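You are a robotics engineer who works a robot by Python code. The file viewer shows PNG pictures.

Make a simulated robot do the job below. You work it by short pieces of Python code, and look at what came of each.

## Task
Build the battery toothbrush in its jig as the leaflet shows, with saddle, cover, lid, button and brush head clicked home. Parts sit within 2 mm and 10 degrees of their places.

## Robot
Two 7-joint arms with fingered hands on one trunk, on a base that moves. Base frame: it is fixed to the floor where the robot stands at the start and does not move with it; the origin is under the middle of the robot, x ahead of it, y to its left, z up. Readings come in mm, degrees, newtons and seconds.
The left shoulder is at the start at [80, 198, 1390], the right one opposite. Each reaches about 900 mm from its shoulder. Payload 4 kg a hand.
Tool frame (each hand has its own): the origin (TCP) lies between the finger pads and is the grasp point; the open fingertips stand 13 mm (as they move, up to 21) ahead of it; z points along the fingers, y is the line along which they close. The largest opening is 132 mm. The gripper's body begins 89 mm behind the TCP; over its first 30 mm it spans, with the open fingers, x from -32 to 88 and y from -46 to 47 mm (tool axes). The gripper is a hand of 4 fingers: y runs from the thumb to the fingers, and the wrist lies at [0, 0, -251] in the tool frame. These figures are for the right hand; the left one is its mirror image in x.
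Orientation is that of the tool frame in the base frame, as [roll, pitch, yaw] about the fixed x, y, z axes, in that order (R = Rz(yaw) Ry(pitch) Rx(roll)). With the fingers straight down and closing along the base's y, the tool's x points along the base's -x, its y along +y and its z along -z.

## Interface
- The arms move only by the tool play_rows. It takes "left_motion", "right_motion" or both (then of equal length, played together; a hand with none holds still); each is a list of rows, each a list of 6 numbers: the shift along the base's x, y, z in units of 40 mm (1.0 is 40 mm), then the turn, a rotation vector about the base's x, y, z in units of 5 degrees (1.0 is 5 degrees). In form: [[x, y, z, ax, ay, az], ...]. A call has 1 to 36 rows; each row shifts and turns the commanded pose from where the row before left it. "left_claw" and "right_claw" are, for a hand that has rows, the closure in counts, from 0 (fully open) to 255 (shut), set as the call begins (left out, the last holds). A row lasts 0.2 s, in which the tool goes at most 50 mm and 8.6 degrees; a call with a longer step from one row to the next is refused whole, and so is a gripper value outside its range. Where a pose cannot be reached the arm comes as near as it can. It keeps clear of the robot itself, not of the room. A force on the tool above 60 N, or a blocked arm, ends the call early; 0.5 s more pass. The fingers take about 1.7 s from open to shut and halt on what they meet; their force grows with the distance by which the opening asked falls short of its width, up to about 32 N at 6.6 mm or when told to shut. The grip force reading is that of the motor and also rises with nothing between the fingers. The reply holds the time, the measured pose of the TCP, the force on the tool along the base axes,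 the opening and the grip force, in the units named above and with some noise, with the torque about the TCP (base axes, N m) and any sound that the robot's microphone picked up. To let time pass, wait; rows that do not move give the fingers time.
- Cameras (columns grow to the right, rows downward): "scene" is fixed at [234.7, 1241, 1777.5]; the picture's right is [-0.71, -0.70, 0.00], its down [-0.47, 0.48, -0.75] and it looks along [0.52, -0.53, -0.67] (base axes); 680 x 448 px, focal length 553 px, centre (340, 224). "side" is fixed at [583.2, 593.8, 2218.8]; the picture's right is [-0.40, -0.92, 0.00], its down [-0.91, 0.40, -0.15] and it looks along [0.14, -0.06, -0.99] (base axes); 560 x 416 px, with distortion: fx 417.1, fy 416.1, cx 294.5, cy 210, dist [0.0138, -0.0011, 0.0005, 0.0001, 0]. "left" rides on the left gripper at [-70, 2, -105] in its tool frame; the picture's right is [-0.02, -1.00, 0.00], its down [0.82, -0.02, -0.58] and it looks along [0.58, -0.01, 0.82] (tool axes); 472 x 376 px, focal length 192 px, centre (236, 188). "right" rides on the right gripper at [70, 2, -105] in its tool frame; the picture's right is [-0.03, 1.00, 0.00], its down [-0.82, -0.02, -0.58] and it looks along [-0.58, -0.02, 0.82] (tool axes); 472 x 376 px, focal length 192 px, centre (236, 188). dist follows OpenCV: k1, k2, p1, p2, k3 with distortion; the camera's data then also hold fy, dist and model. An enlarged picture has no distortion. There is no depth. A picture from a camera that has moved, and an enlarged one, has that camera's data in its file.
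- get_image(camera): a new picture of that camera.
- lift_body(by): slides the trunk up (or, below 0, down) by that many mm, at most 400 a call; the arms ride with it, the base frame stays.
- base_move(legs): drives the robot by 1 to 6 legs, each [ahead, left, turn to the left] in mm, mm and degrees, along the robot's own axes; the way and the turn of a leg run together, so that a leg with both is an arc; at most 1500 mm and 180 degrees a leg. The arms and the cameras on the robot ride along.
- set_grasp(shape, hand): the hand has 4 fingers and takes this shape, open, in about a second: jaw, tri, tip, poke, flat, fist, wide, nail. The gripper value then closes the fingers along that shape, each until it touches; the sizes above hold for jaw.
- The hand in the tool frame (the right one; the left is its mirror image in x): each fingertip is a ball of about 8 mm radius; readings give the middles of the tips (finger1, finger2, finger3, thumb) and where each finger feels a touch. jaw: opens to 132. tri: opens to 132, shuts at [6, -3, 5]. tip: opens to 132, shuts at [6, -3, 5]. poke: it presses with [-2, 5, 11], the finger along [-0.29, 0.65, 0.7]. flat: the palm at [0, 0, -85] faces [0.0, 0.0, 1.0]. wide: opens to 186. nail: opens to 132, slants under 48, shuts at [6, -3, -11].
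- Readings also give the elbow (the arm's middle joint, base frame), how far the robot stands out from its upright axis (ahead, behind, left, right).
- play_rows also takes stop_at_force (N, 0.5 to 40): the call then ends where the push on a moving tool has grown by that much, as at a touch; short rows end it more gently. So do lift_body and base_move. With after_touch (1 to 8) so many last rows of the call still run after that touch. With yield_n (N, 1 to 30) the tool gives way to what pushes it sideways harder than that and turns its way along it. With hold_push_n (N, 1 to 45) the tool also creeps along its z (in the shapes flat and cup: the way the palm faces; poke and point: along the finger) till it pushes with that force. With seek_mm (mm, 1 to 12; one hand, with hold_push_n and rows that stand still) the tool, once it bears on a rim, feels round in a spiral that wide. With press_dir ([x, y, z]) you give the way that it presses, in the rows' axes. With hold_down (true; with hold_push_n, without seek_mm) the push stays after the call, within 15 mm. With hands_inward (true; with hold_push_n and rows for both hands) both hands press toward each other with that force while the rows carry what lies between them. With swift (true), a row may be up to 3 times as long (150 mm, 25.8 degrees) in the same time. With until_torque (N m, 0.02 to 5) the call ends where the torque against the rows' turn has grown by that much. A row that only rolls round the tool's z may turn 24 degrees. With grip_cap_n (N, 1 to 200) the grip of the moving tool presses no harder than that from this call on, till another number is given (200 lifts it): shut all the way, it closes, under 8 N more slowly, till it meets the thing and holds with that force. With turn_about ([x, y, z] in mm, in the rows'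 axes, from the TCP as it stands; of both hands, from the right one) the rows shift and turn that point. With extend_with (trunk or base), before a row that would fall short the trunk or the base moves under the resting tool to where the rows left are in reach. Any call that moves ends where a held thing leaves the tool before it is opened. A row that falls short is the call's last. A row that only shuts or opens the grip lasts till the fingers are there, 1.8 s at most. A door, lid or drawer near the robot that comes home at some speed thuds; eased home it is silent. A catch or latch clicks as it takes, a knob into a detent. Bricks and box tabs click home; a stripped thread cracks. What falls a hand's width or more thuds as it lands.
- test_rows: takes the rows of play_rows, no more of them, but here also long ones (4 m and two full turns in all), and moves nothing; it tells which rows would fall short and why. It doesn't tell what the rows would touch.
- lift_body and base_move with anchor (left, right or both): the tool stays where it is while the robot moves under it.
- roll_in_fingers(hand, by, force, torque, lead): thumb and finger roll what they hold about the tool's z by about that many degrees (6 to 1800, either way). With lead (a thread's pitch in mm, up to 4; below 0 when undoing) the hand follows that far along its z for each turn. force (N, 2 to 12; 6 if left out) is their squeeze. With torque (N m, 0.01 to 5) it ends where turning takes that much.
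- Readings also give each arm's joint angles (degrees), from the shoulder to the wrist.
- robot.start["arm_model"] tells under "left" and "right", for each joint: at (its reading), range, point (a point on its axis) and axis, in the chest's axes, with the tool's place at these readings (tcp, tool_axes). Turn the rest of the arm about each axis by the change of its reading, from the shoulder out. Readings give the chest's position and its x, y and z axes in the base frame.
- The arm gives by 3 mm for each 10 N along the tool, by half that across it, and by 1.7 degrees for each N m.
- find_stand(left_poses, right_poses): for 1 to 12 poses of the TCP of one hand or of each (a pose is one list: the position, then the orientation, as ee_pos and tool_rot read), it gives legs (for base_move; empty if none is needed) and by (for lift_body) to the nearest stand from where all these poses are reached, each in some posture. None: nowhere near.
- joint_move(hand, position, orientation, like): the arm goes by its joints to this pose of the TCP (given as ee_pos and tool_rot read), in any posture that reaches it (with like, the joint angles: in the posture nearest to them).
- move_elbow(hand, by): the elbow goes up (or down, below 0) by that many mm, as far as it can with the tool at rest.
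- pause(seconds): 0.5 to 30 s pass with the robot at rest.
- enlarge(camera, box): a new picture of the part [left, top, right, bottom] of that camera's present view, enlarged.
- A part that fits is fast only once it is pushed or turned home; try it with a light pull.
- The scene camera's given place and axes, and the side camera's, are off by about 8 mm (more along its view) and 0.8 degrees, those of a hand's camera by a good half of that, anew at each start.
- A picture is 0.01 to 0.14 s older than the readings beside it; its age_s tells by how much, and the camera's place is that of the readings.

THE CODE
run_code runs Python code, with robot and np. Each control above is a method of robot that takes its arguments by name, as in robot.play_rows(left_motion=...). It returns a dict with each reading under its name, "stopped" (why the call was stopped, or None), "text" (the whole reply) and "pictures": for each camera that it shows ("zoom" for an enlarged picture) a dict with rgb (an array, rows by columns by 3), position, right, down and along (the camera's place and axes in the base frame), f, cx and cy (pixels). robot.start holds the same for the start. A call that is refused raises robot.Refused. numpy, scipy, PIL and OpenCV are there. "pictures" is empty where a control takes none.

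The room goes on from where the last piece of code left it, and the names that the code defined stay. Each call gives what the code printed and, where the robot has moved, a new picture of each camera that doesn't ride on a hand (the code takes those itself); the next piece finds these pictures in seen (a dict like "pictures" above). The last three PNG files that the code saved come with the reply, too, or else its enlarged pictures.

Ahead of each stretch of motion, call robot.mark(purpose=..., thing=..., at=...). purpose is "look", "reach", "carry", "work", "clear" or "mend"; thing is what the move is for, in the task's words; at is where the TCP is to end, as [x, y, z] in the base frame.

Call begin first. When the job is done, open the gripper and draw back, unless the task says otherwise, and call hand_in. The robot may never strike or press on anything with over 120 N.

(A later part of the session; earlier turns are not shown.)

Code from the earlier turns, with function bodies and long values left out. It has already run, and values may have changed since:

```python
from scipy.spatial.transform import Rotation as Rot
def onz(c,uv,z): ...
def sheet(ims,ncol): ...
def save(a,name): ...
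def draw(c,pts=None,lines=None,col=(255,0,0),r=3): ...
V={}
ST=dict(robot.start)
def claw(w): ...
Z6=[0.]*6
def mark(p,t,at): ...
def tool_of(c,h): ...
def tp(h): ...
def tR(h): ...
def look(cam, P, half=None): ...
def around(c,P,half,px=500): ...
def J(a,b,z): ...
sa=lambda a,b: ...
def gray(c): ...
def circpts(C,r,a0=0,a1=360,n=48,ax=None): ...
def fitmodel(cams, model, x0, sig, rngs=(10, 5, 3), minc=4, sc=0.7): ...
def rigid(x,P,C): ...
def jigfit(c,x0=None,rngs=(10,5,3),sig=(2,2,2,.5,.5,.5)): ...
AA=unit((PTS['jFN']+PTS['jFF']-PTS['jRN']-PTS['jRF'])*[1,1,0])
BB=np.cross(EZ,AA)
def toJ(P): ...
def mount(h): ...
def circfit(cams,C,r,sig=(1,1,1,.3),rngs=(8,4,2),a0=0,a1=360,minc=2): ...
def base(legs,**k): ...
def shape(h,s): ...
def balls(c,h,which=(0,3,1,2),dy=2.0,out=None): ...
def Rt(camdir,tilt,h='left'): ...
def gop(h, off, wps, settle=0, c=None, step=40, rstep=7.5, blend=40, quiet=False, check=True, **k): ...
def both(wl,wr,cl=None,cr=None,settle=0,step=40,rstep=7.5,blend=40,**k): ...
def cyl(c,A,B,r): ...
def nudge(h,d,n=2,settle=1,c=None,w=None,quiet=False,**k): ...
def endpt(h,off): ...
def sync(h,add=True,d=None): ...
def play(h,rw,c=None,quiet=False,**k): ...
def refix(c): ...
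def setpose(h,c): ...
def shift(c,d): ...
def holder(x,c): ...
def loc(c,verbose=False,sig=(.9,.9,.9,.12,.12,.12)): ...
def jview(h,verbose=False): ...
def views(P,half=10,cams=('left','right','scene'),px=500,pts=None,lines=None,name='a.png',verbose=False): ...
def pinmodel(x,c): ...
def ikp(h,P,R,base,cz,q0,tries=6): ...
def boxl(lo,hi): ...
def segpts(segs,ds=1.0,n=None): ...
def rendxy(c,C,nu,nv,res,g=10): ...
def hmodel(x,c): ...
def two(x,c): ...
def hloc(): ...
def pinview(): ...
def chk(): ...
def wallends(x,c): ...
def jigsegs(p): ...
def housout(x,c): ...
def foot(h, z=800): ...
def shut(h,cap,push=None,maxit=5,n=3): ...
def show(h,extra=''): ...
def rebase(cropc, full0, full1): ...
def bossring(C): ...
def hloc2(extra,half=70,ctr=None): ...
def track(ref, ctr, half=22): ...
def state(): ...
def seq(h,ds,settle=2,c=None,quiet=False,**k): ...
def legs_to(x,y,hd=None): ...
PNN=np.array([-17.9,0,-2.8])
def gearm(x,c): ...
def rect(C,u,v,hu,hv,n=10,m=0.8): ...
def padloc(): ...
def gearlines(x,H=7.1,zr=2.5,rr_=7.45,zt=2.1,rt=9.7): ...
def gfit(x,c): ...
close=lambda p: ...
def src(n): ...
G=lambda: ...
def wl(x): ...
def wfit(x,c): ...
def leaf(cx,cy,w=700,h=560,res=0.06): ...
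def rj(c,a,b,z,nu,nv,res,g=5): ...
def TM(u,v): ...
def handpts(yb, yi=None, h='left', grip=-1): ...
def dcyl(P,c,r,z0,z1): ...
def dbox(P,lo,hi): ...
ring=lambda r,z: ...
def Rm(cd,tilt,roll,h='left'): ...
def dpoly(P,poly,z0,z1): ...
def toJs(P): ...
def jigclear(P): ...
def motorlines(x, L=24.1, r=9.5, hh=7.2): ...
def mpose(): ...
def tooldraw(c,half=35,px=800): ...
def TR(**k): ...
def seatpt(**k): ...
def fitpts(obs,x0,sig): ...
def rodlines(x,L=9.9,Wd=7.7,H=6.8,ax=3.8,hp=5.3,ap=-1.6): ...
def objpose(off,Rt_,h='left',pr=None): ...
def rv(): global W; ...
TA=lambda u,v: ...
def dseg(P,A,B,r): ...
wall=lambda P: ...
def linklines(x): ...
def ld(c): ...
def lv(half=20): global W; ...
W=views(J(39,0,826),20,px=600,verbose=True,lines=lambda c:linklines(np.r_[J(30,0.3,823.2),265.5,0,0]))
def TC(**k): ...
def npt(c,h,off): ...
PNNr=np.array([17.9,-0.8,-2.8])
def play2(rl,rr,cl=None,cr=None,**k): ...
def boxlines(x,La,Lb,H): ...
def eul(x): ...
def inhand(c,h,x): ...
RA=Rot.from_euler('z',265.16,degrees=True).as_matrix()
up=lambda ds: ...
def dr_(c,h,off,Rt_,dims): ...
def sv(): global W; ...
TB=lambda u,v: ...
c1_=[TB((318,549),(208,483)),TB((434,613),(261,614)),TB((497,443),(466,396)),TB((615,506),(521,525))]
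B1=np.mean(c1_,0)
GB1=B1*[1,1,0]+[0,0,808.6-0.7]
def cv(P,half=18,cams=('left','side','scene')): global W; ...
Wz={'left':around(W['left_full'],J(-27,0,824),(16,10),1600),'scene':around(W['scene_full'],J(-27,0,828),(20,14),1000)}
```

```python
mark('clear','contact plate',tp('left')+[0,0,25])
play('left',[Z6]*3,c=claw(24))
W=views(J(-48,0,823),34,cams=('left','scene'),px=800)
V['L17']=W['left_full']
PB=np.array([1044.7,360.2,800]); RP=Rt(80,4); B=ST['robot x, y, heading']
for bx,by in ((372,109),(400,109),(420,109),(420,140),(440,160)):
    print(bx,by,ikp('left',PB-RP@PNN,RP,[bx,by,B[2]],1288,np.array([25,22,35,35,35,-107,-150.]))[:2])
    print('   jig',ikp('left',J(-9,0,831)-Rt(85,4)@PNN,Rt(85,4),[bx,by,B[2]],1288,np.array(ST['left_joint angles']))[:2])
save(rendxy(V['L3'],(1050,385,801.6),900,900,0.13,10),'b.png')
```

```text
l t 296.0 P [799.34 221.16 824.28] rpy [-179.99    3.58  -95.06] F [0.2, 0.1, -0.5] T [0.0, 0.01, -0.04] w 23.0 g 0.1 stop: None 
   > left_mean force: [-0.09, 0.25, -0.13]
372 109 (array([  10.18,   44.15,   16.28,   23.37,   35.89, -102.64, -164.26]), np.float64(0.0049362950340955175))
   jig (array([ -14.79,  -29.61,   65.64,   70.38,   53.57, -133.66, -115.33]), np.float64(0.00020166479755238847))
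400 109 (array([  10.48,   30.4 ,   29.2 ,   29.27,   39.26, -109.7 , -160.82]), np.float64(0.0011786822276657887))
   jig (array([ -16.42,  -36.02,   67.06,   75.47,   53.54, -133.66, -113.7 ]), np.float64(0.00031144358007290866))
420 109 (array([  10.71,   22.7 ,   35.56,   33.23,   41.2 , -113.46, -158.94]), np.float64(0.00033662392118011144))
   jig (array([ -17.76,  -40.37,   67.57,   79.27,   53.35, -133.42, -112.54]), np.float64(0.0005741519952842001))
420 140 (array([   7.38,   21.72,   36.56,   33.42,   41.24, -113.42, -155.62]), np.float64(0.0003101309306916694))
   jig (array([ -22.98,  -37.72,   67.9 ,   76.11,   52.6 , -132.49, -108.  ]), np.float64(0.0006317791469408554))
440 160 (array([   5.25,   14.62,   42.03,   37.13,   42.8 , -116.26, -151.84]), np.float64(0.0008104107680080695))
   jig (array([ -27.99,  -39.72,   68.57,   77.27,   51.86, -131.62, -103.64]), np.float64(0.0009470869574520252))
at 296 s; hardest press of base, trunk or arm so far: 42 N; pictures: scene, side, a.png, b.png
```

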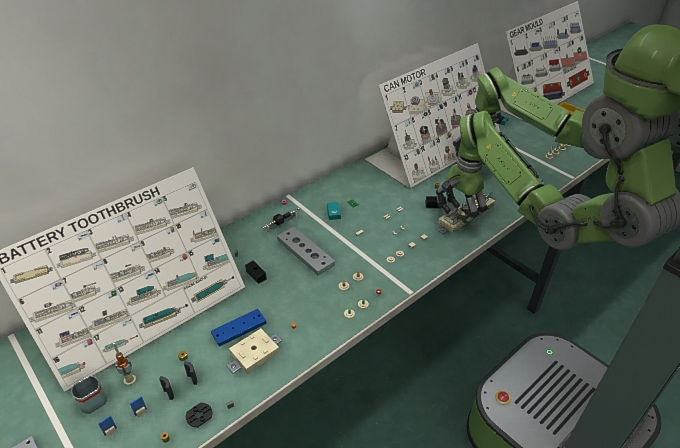

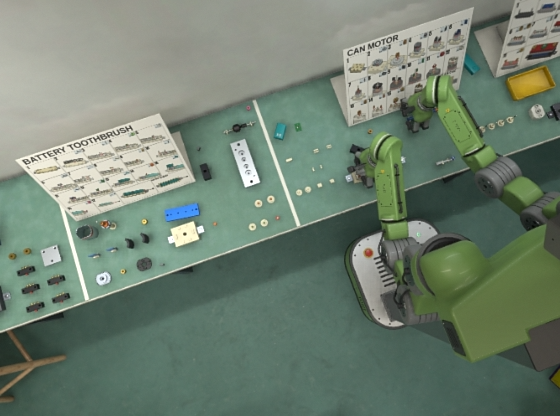

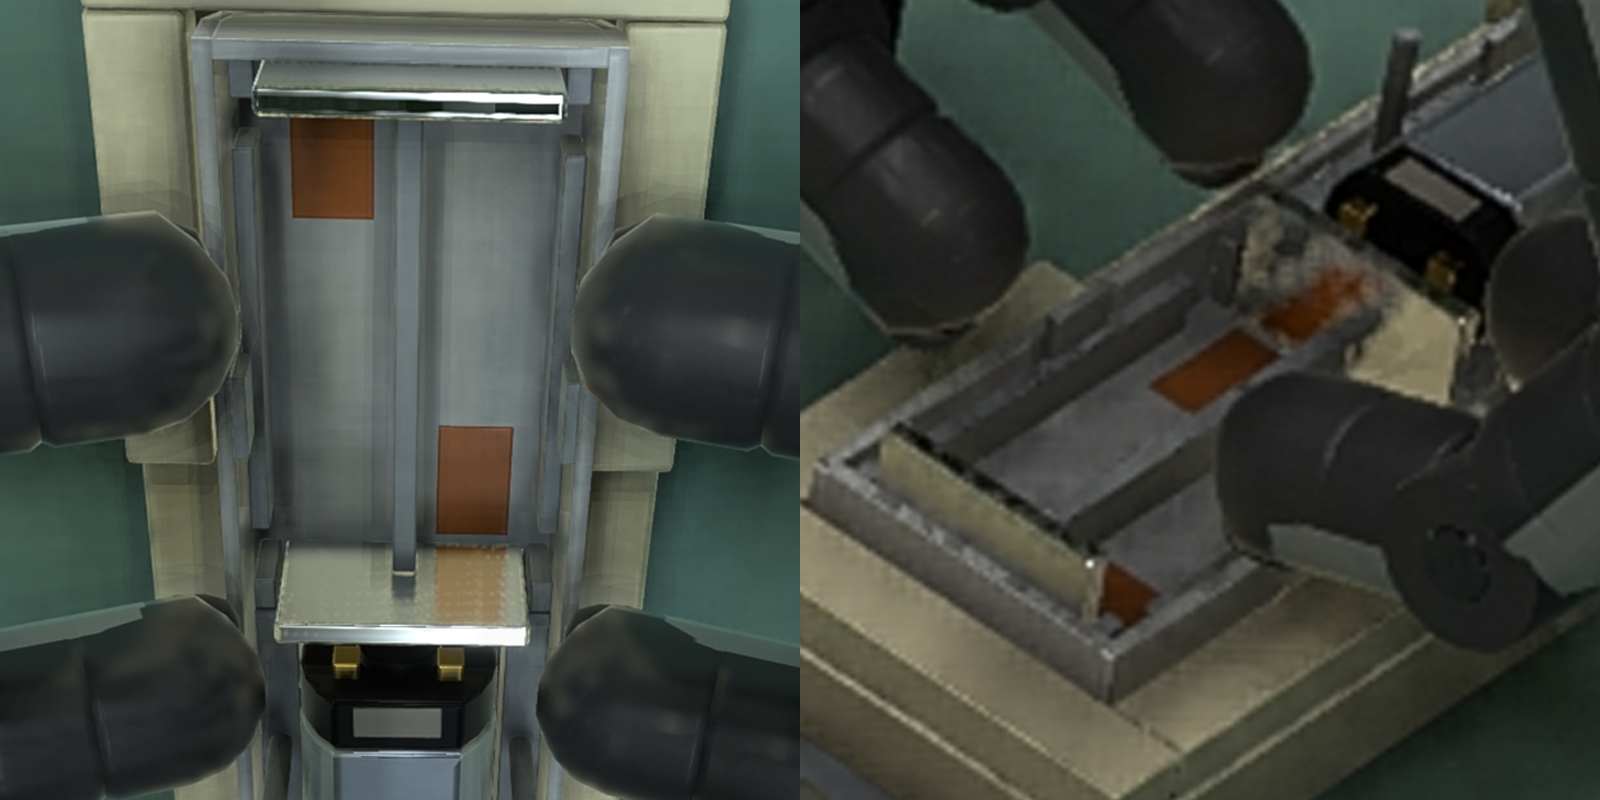

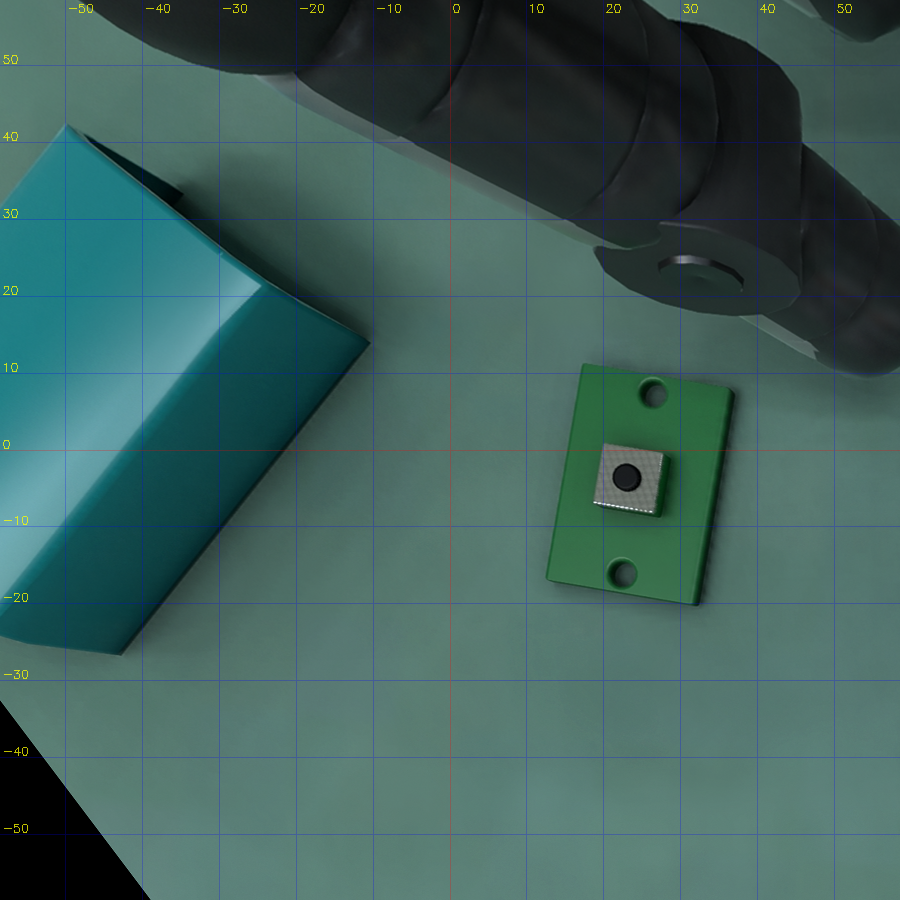

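```python
cr_=look('right',GB1,45); cr1=around(cr_,GB1,(20,30),660)
def batlines(x,L=42.8,r=5.25):
    R=eul(x); a,b,u=R.T; o=x[:3]
    out=[list(circpts(o+s*a,r,0,360,32,(b,u))[0]) for s in(L/2,L/2-12,-L/2)]
    out+=[[o+L/2*a+s*r*b,o-L/2*a+s*r*b] for s in(1,-1)]
    out+=[list(circpts(o+(L/2+1.2)*a,1.9,0,360,16,(b,u))[0])]
    return out
save(sheet([draw(cr1,c1_,batlines(np.r_[B1[:2],808.6,265.16,0,0])),cr1],2),'a.png')
l=W['left']
for nm,u,z in [('rear plate front top',(410,120),827.4),('front plate rear top',(400,623),827.4),('rear plate +b',(565,121),827.4),('rear plate -b',(254,113),827.4),('rib',(406,300),819.5),('side +b',(563,160),819.5),('side -b',(251,150),819.5)]: print(nm,toJ(onz(l,u,z)))
```

```text
rear plate front top [-73.46   0.53 827.4 ]
front plate rear top [-27.71   0.24 827.4 ]
rear plate +b [-73.64  11.91 827.4 ]
rear plate -b [-73.73 -10.87 827.4 ]
rib [-55.63   0.35 819.5 ]
side +b [-68.04  12.77 819.5 ]
side -b [-68.32 -12.13 819.5 ]
at 296 s; hardest press of base, trunk or arm so far: 42 N; pictures: a.png
```

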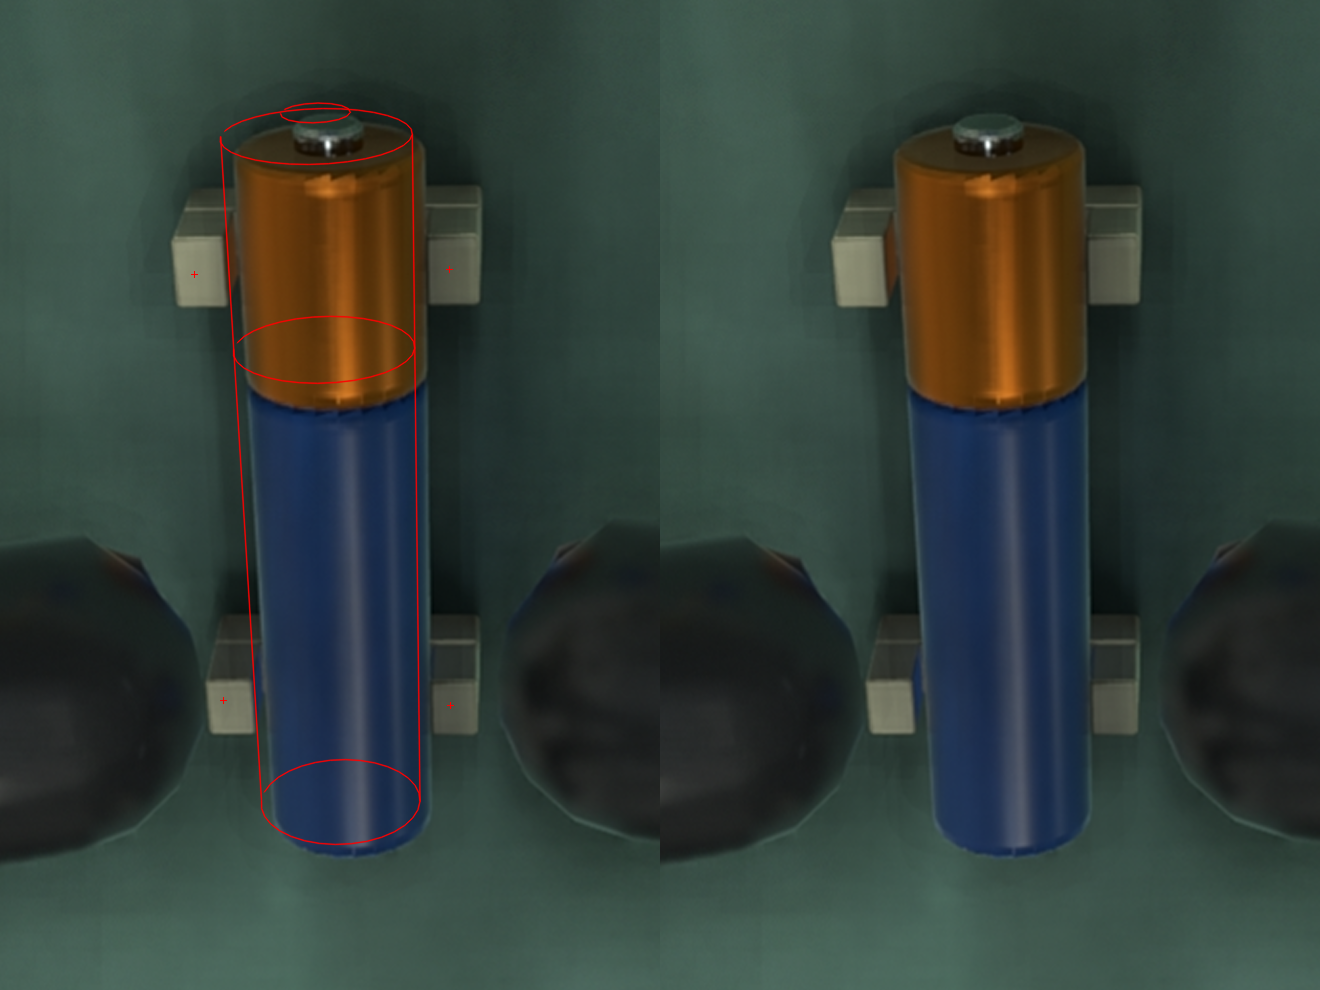

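```python
obs=[(cr1,(328,127),(22.6,0,0)),(cr1,(234,158),(21.0,5.25,0)),(cr1,(427,152),(21.0,-5.25,0)),(cr1,(273,812),(-21.1,5.25,0)),(cr1,(432,810),(-21.1,-5.25,0)),(cr1,(352,856),(-21.3,0,5.1))]
xb,e=fitpts(obs,[*B1[:2],808.6,265.16,0,0],(2,2,.3,2,.2,.2)); print(xb,e)
dr=(tool_of(cr_,'right')[0]-tp('right'))*[1,1,0]; print(dr)
GB1=xb[:3]*[1,1,0]-dr+[0,0,808.6-1.6]+0.8*AA; RB=Rm(xb[3],2,3,'right')
mark('reach','battery',GB1-RB@PNNr)
p0=tp('left')
both([(p0+[0,0,35],tR('left')),(np.array([825,470,885]),Rt(90,0))],[(GB1-RB@PNNr+[0,0,9],RB),(GB1-RB@PNNr,RB)],settle=2,blend=4,step=35)
cr_=look('right',GB1,45); cr1=around(cr_,GB1,(20,30),660)
save(draw(cr1,[npt(cr_,'right',PNNr)],r=8),'a.png'); print(npt(cr_,'right',PNNr),tp('right')+tR('right')@PNNr,GB1)
```

```text
[908.09 -23.63 809.12 265.41  -0.19   0.08] [[ 0.03 -0.02]
 [ 0.01  0.02]
 [-0.08  0.19]
 [ 0.11 -0.18]
 [ 0.1  -0.01]
 [-0.16 -0.08]]
[-0.32  0.07  0.  ]
l t 298.6 P [824.32 470.39 884.51] rpy [179.58  -0.02 -90.1 ] F [-0.4, -0.5, 1.1] T [0.02, 0.01, 0.0] w 23.0 g 0.1 stop: None 
   > left_mean force: [0.23, 0.24, 0.1]
r t 298.6 P [909.06  -6.14 803.91] rpy [-176.63    1.71  -94.69] F [0.0, -0.9, -0.1] T [0.0, 0.01, -0.02] w 14.9 g 0.0 stop: None 
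   > right_mean force: [0.1, -0.09, -0.03]
[908.44 -24.95 806.8 ] [908.22 -24.1  806.22] [908.35 -24.49 807.  ]
at 299 s; hardest press of base, trunk or arm so far: 42 N; pictures: scene, side, a.png
```

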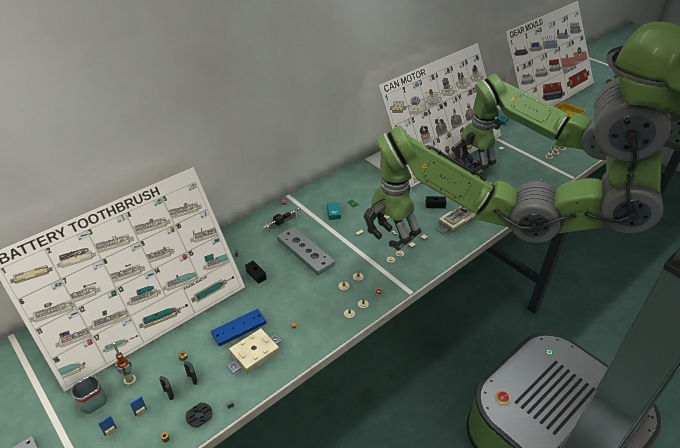

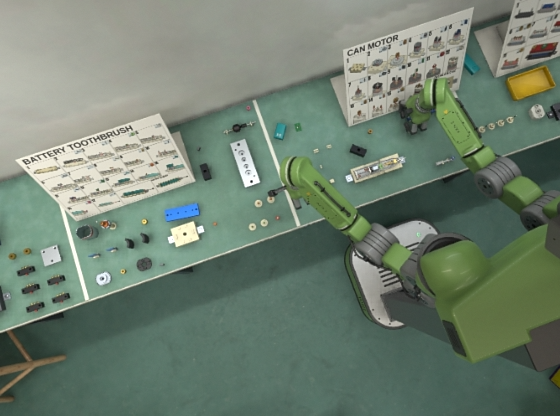

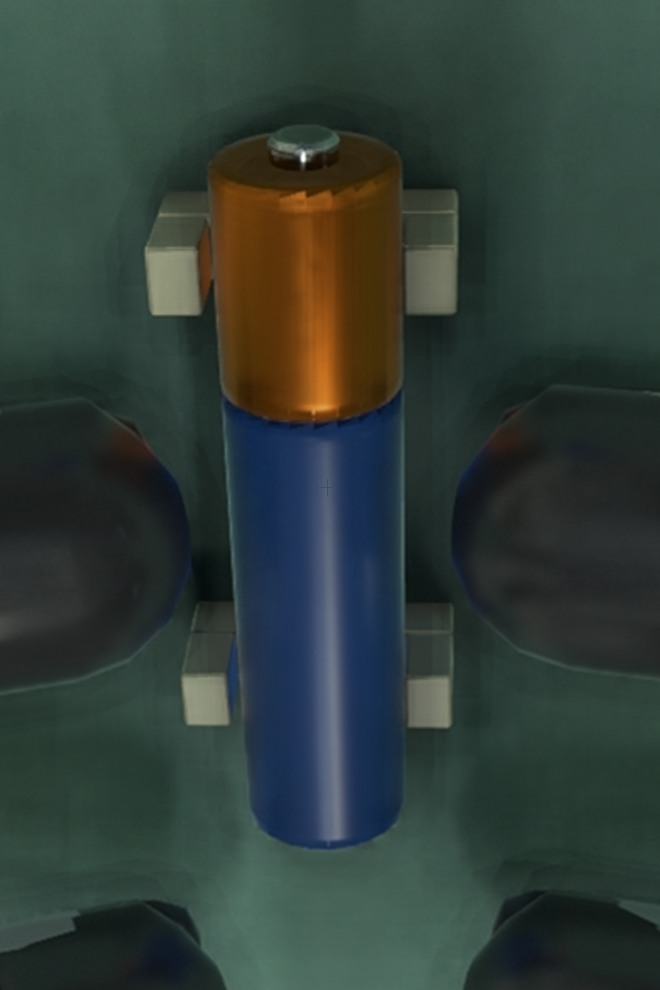

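```python
play('right',[Z6]*7,c=255,grip_cap_n=6); print(ST['right_fingertips'])
BT1=J(-51.2,7.05,819.0)
mark('carry','battery',BT1+[0,0,6]-RB@PNNr)
c0=look('right',GB1,45); c01=around(c0,npt(c0,'right',PNNr),(20,30),660)
seq('right',[[0,0,3],[0,0,5],[0,0,8]],settle=1)
cr_=look('right',tp('right')+tR('right')@PNNr,45); cr1=around(cr_,npt(cr_,'right',PNNr),(20,30),660)
save(sheet([c01,cr1],2),'a.png')
```

```text
r t 300.6 P [909.33  -6.25 804.52] rpy [-176.79    1.79  -94.61] F [0.3, -0.1, 1.1] T [-0.04, -0.01, -0.01] w 2.3 g 5.9 stop: None 
   > right_mean force: [0.06, 0.0, 0.67]
   > right_touch: [[17.9, 4.0, -6.1], -, -, [17.8, -6.2, -6.3]]
[[17.8, 9.8, -10.6], [-17.7, 7.2, -11.5], [-17.1, -6.0, -11.8], [18.6, -11.6, -11.2]]
r t 301.9 P [909.36  -6.46 820.79] rpy [-176.71    1.77  -94.73] F [-0.5, -0.5, 0.1] T [0.05, -0.01, -0.01] w 1.9 g 5.9 stop: None 
   > right_touch: [[17.9, 4.7, -5.4], -, -, [18.1, -6.0, -5.8]]
at 302 s; hardest press of base, trunk or arm so far: 42 N; pictures: scene, side, a.png
```

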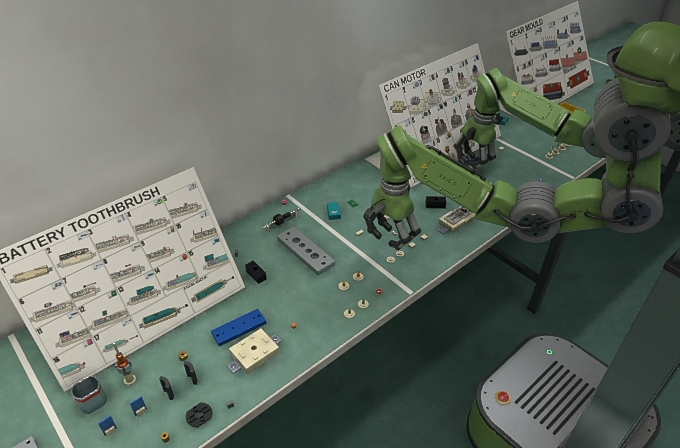

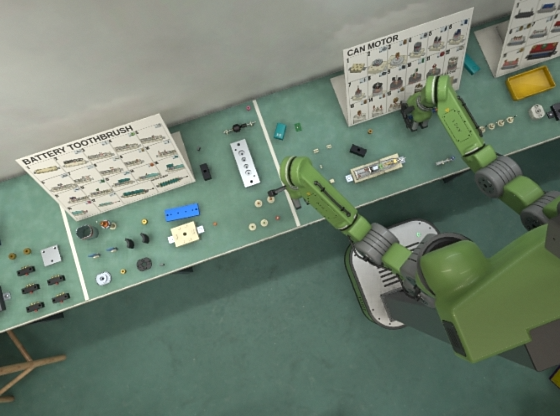

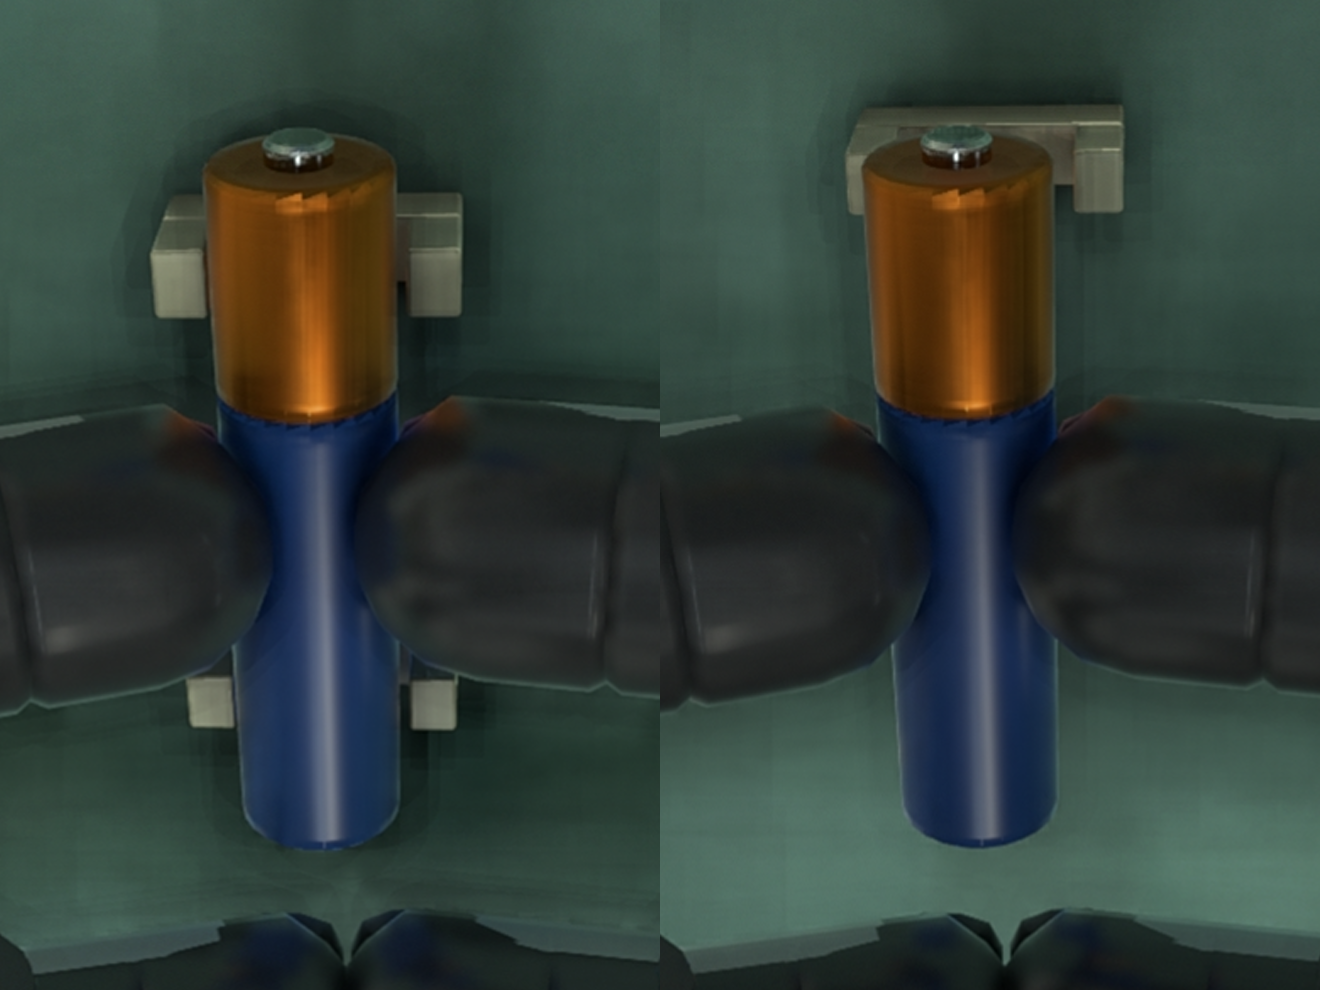

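```python
obs=[(c01,(299,143),(22.6,0,0)),(c01,(203,178),(21.0,5.25,0)),(c01,(397,170),(21.0,-5.25,0)),(c01,(243,802),(-21.1,5.25,0)),(c01,(400,800),(-21.1,-5.25,0)),(c01,(322,850),(-21.3,0,5.1))]
xb,e=fitpts(obs,[*B1[:2],808.6,265.16,0,0],(2,2,.3,2,.3,.2)); print(xb,e)
offB,RBt=inhand(c0,'right',xb); offB=offB+[0,0,0.3]; print(offB)
RJr=Rot.from_rotvec(np.radians(2)*AA).as_matrix()@RA@RBt.T; print(RJr[:,2])
p0=tp('right')+tR('right')@offB
gop('right',offB,[(p0+[-12,0,35],None),(BT1+[25,-60,48],RJr),(BT1+[0,0,40],RJr),(BT1+[0,0,15],RJr)],settle=2,blend=18)
def bv(P,cams=('right','left','scene')):
    global W
    W=views(P,(22,33),cams=cams,px=600,verbose=True,lines=lambda c:batlines(objpose(offB,RBt,'right')))
    x=objpose(offB,RBt,'right'); R=eul(x); print('nub',toJ(x[:3]+22.6*R[:,0]),'flat',toJ(x[:3]-21.4*R[:,0]),x[3:])
bv(J(-51,5,829))
```

```text
[909.77 -23.45 808.85 265.39  -0.23   0.12] [[-0.04  0.08]
 [-0.01 -0.17]
 [-0.02  0.17]
 [ 0.13 -0.17]
 [ 0.14  0.07]
 [-0.21 -0.02]]
[16.95 -1.89 -3.81]
[ 0.09  0.02 -1.  ]
r t 304.9 P [806.11 244.19 831.17] rpy [-175.07    1.73  -94.56] F [-0.3, -0.5, 0.2] T [0.04, 0.01, 0.0] w 2.0 g 6.0 stop: None pt [806.3  227.06 834.62]
   > right_mean force: [0.18, 0.09, -0.25]
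   > right_touch: [[18.1, 4.2, -5.6], -, -, [18.1, -6.0, -6.5]]
loc right [ 0.4  -0.87  0.51 -0.06  0.05  0.08] (108, 0.88, 0.28)
loc left [-0.53 -0.86  0.51  0.01  0.06  0.02] (242, 0.93, 0.14)
nub [-27.91   6.58 834.2 ] flat [-71.91   6.46 834.39] [-94.69  -0.24   1.89]
at 305 s; hardest press of base, trunk or arm so far: 42 N; pictures: scene, side, a.png
```

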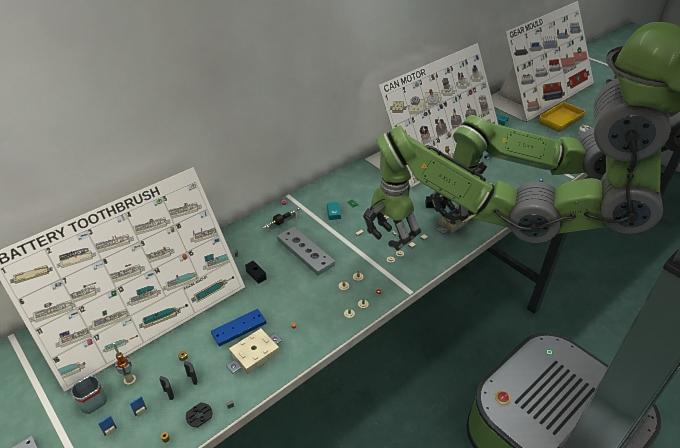

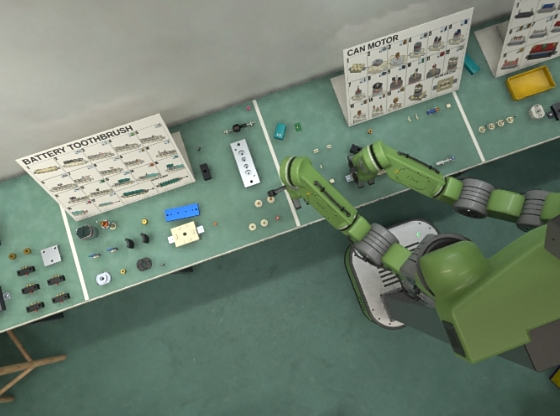

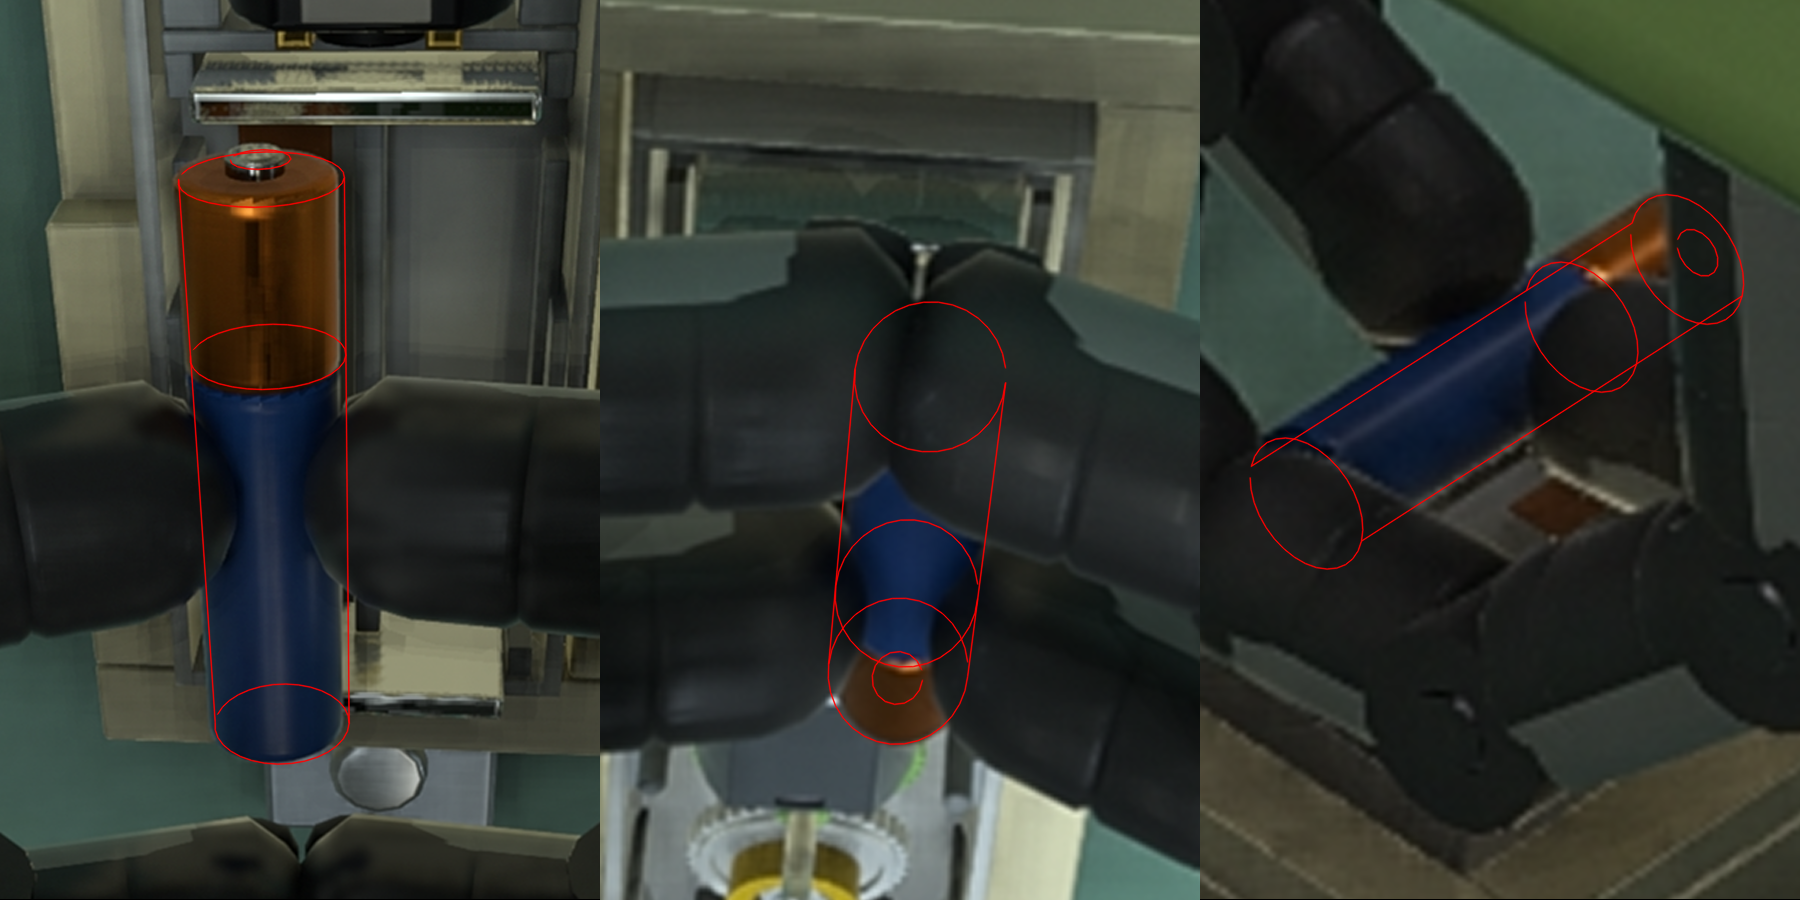

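```python
l=W['right']; pf_=toJ(onz(l,(330,124),827.3)); pr2=toJ(onz(l,(400,696),827.3)); print(pf_,pr2)
offB=offB+tR('right').T@(0.2*AA+0.2*BB)
mid=(pf_[0]+pr2[0])/2; BT1=J(mid-0.65,7.05,819)
gop('right',offB,[(BT1+[0,0,13.8],RJr),(BT1+[0,0,11.5],RJr)],settle=2,step=1.5,blend=0.3,stop_at_force=1.5)
bv(J(-51,5,828))
```

```text
[-27.86   2.65 827.3 ] [-74.16  -2.59 827.3 ]
r t 306.5 P [806.5  246.26 826.99] rpy [-175.07    1.7   -94.43] F [-0.4, -0.2, 0.1] T [-0.02, -0.02, 0.03] w 2.0 g 6.2 stop: None pt [806.91 228.92 830.45]
   > right_mean force: [0.12, -0.41, -0.3]
   > right_touch: [[17.7, 3.4, -5.5], -, -, [18.0, -5.3, -6.4]]
loc right [ 0.41 -0.65  0.84  0.1  -0.08  0.17] (98, 0.94, 0.27)
loc left [ 0.11 -0.02  0.08  0.03  0.08  0.04] (249, 0.96, 0.16)
nub [-29.54   7.11 829.48] flat [-73.54   6.96 829.51] [-94.65  -0.04   1.76]
at 307 s; hardest press of base, trunk or arm so far: 42 N; pictures: scene, side, a.png
```

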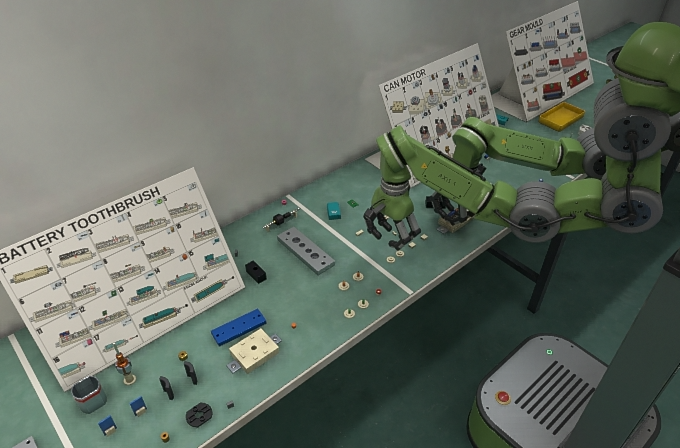

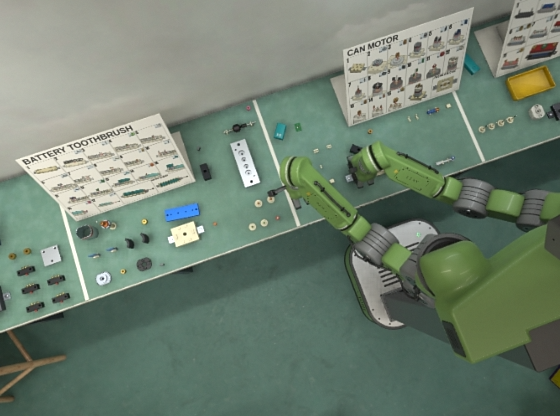

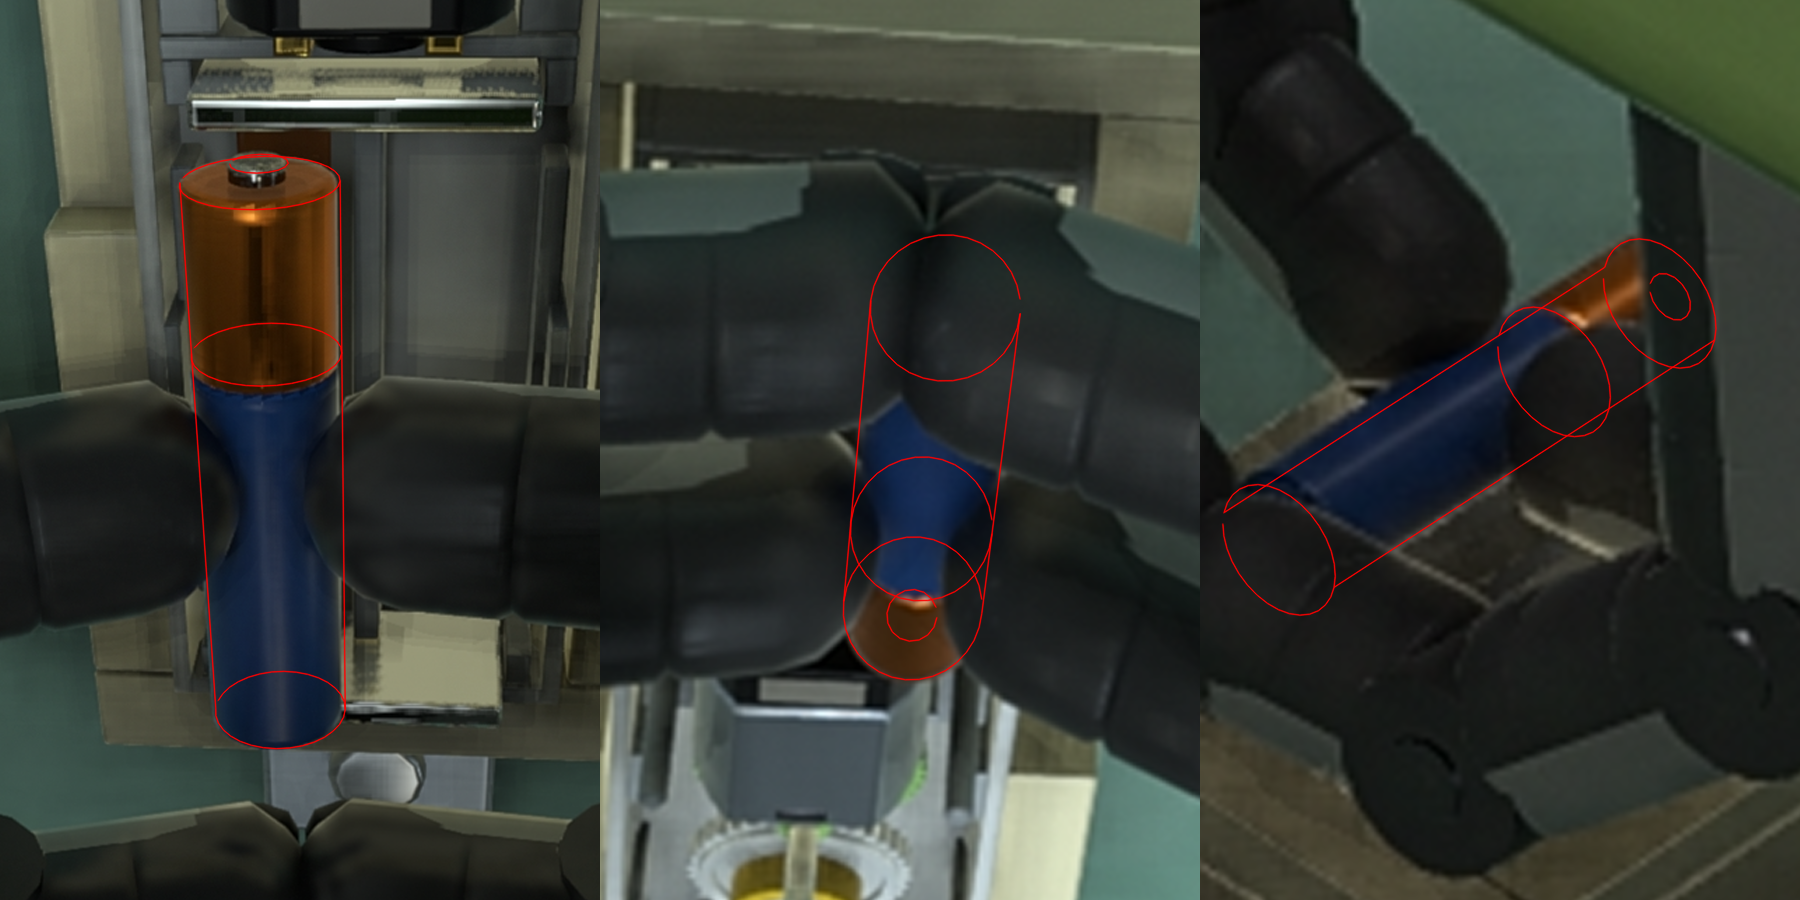

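```python
r=seq('right',[0.4*AA+[0,0,-0.9]]+[[0,0,-0.9]]*4,settle=1,stop_at_force=1.8)
bv(J(-51,5,824))
```

```text
r t 308.0 P [806.33 246.27 821.57] rpy [-175.1     1.69  -94.46] F [-0.2, -0.2, 0.9] T [-0.02, 0.04, -0.01] w 2.0 g 6.1 stop: None 
   > right_touch: [[17.8, 4.4, -5.3], -, -, [18.0, -6.3, -6.5]]
loc right [-0.4  -0.48 -0.2   0.02 -0.09  0.15] (89, 0.83, 0.18)
loc left [ 0.02 -0.1  -0.14  0.01  0.04  0.03] (234, 0.98, 0.18)
nub [-29.48   7.63 825.2 ] flat [-73.48   7.48 825.28] [-94.65  -0.1    1.72]
at 308 s; hardest press of base, trunk or arm so far: 42 N; pictures: scene, side, a.png
```

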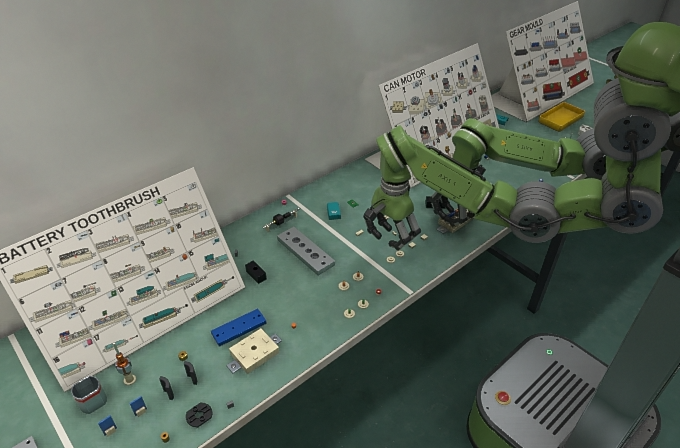

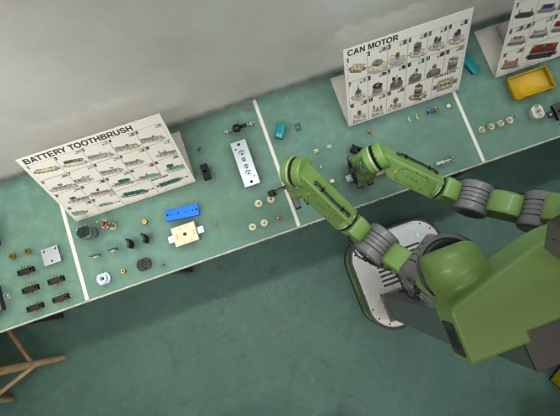

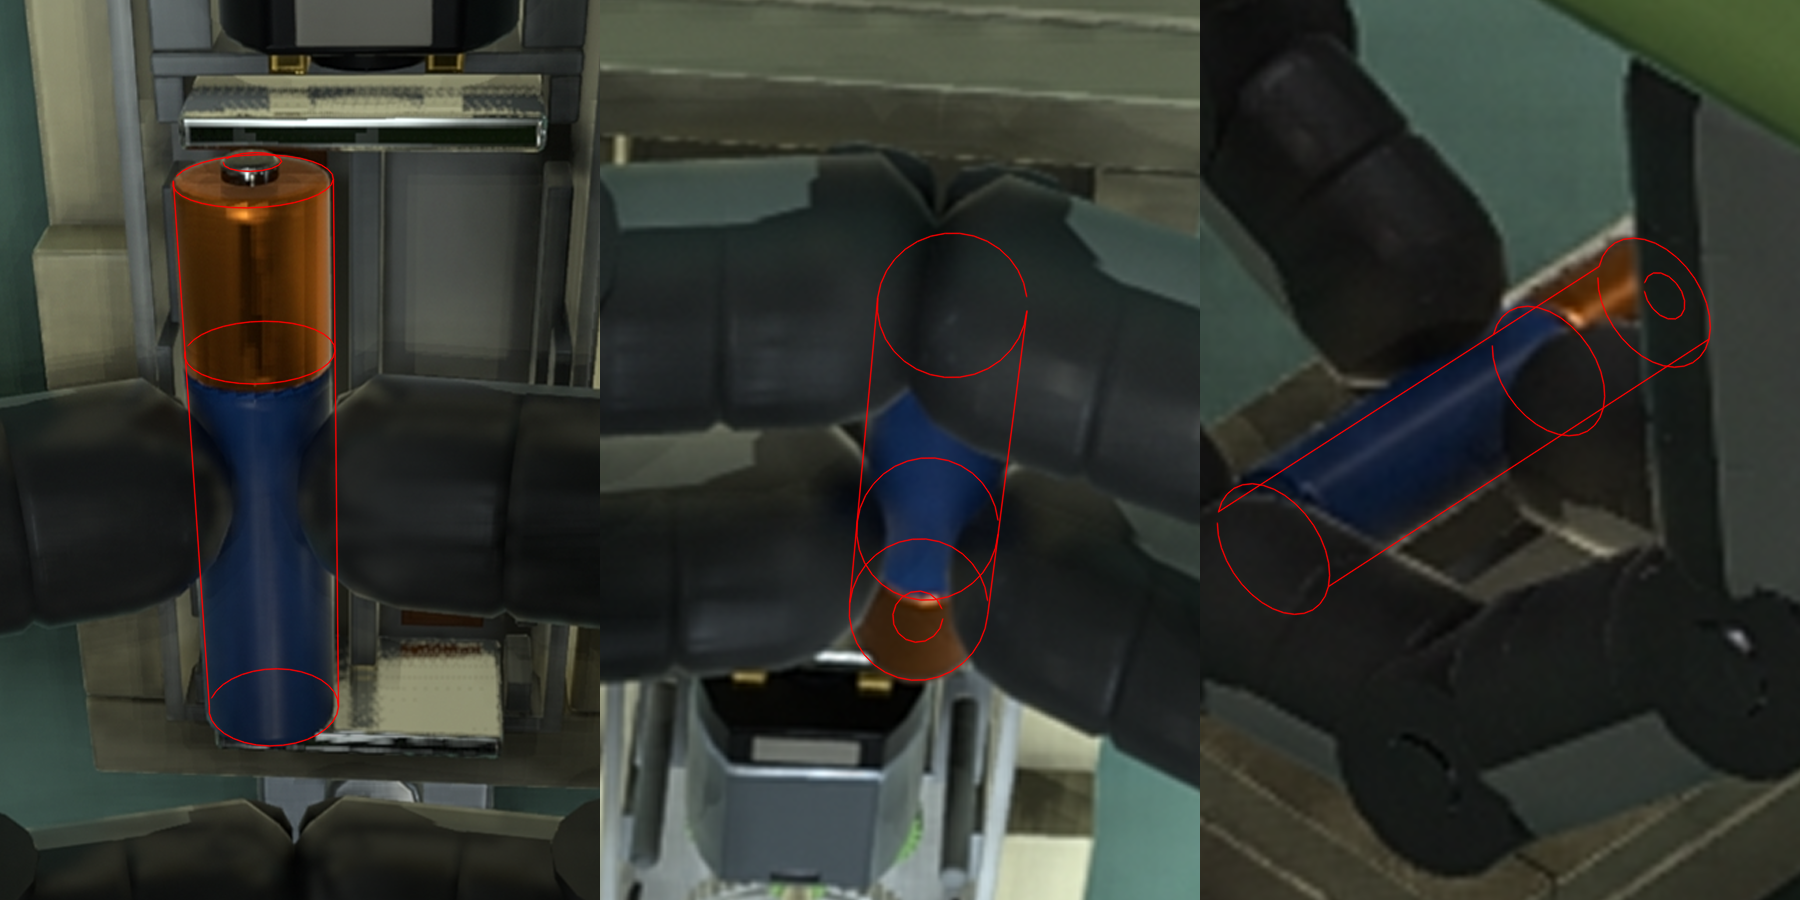

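```python
seq('right',[0.55*AA-0.4*BB],settle=1,quiet=True)
mark('clear','battery',tp('right')+[0,0,25])
play('right',[Z6]*4,c=claw(15))
W=views(J(-51,3,821),(22,33),cams=('right','left','scene'),px=600,verbose=True,lines=lambda c:batlines(np.r_[J(-51.4,7.05,819.0),265.16,0,0]))
```

```text
r t 310.3 P [806.67 245.7  822.15] rpy [-175.09    1.69  -94.51] F [1.5, 0.4, 2.4] T [0.0, 0.02, 0.02] w 15.0 g 0.1 stop: None 
   > right_mean force: [0.41, 0.01, 0.75]
   > right_touch: [[19.3, 19.8, -3.8], -, -, -]
loc right [-0.13 -0.74 -0.2   0.05 -0.23  0.08] (86, 0.9, 0.24)
loc left [-0.51  0.   -0.11 -0.01  0.05  0.1 ] (260, 0.85, 0.18)
at 310 s; hardest press of base, trunk or arm so far: 42 N; pictures: scene, side, a.png
```

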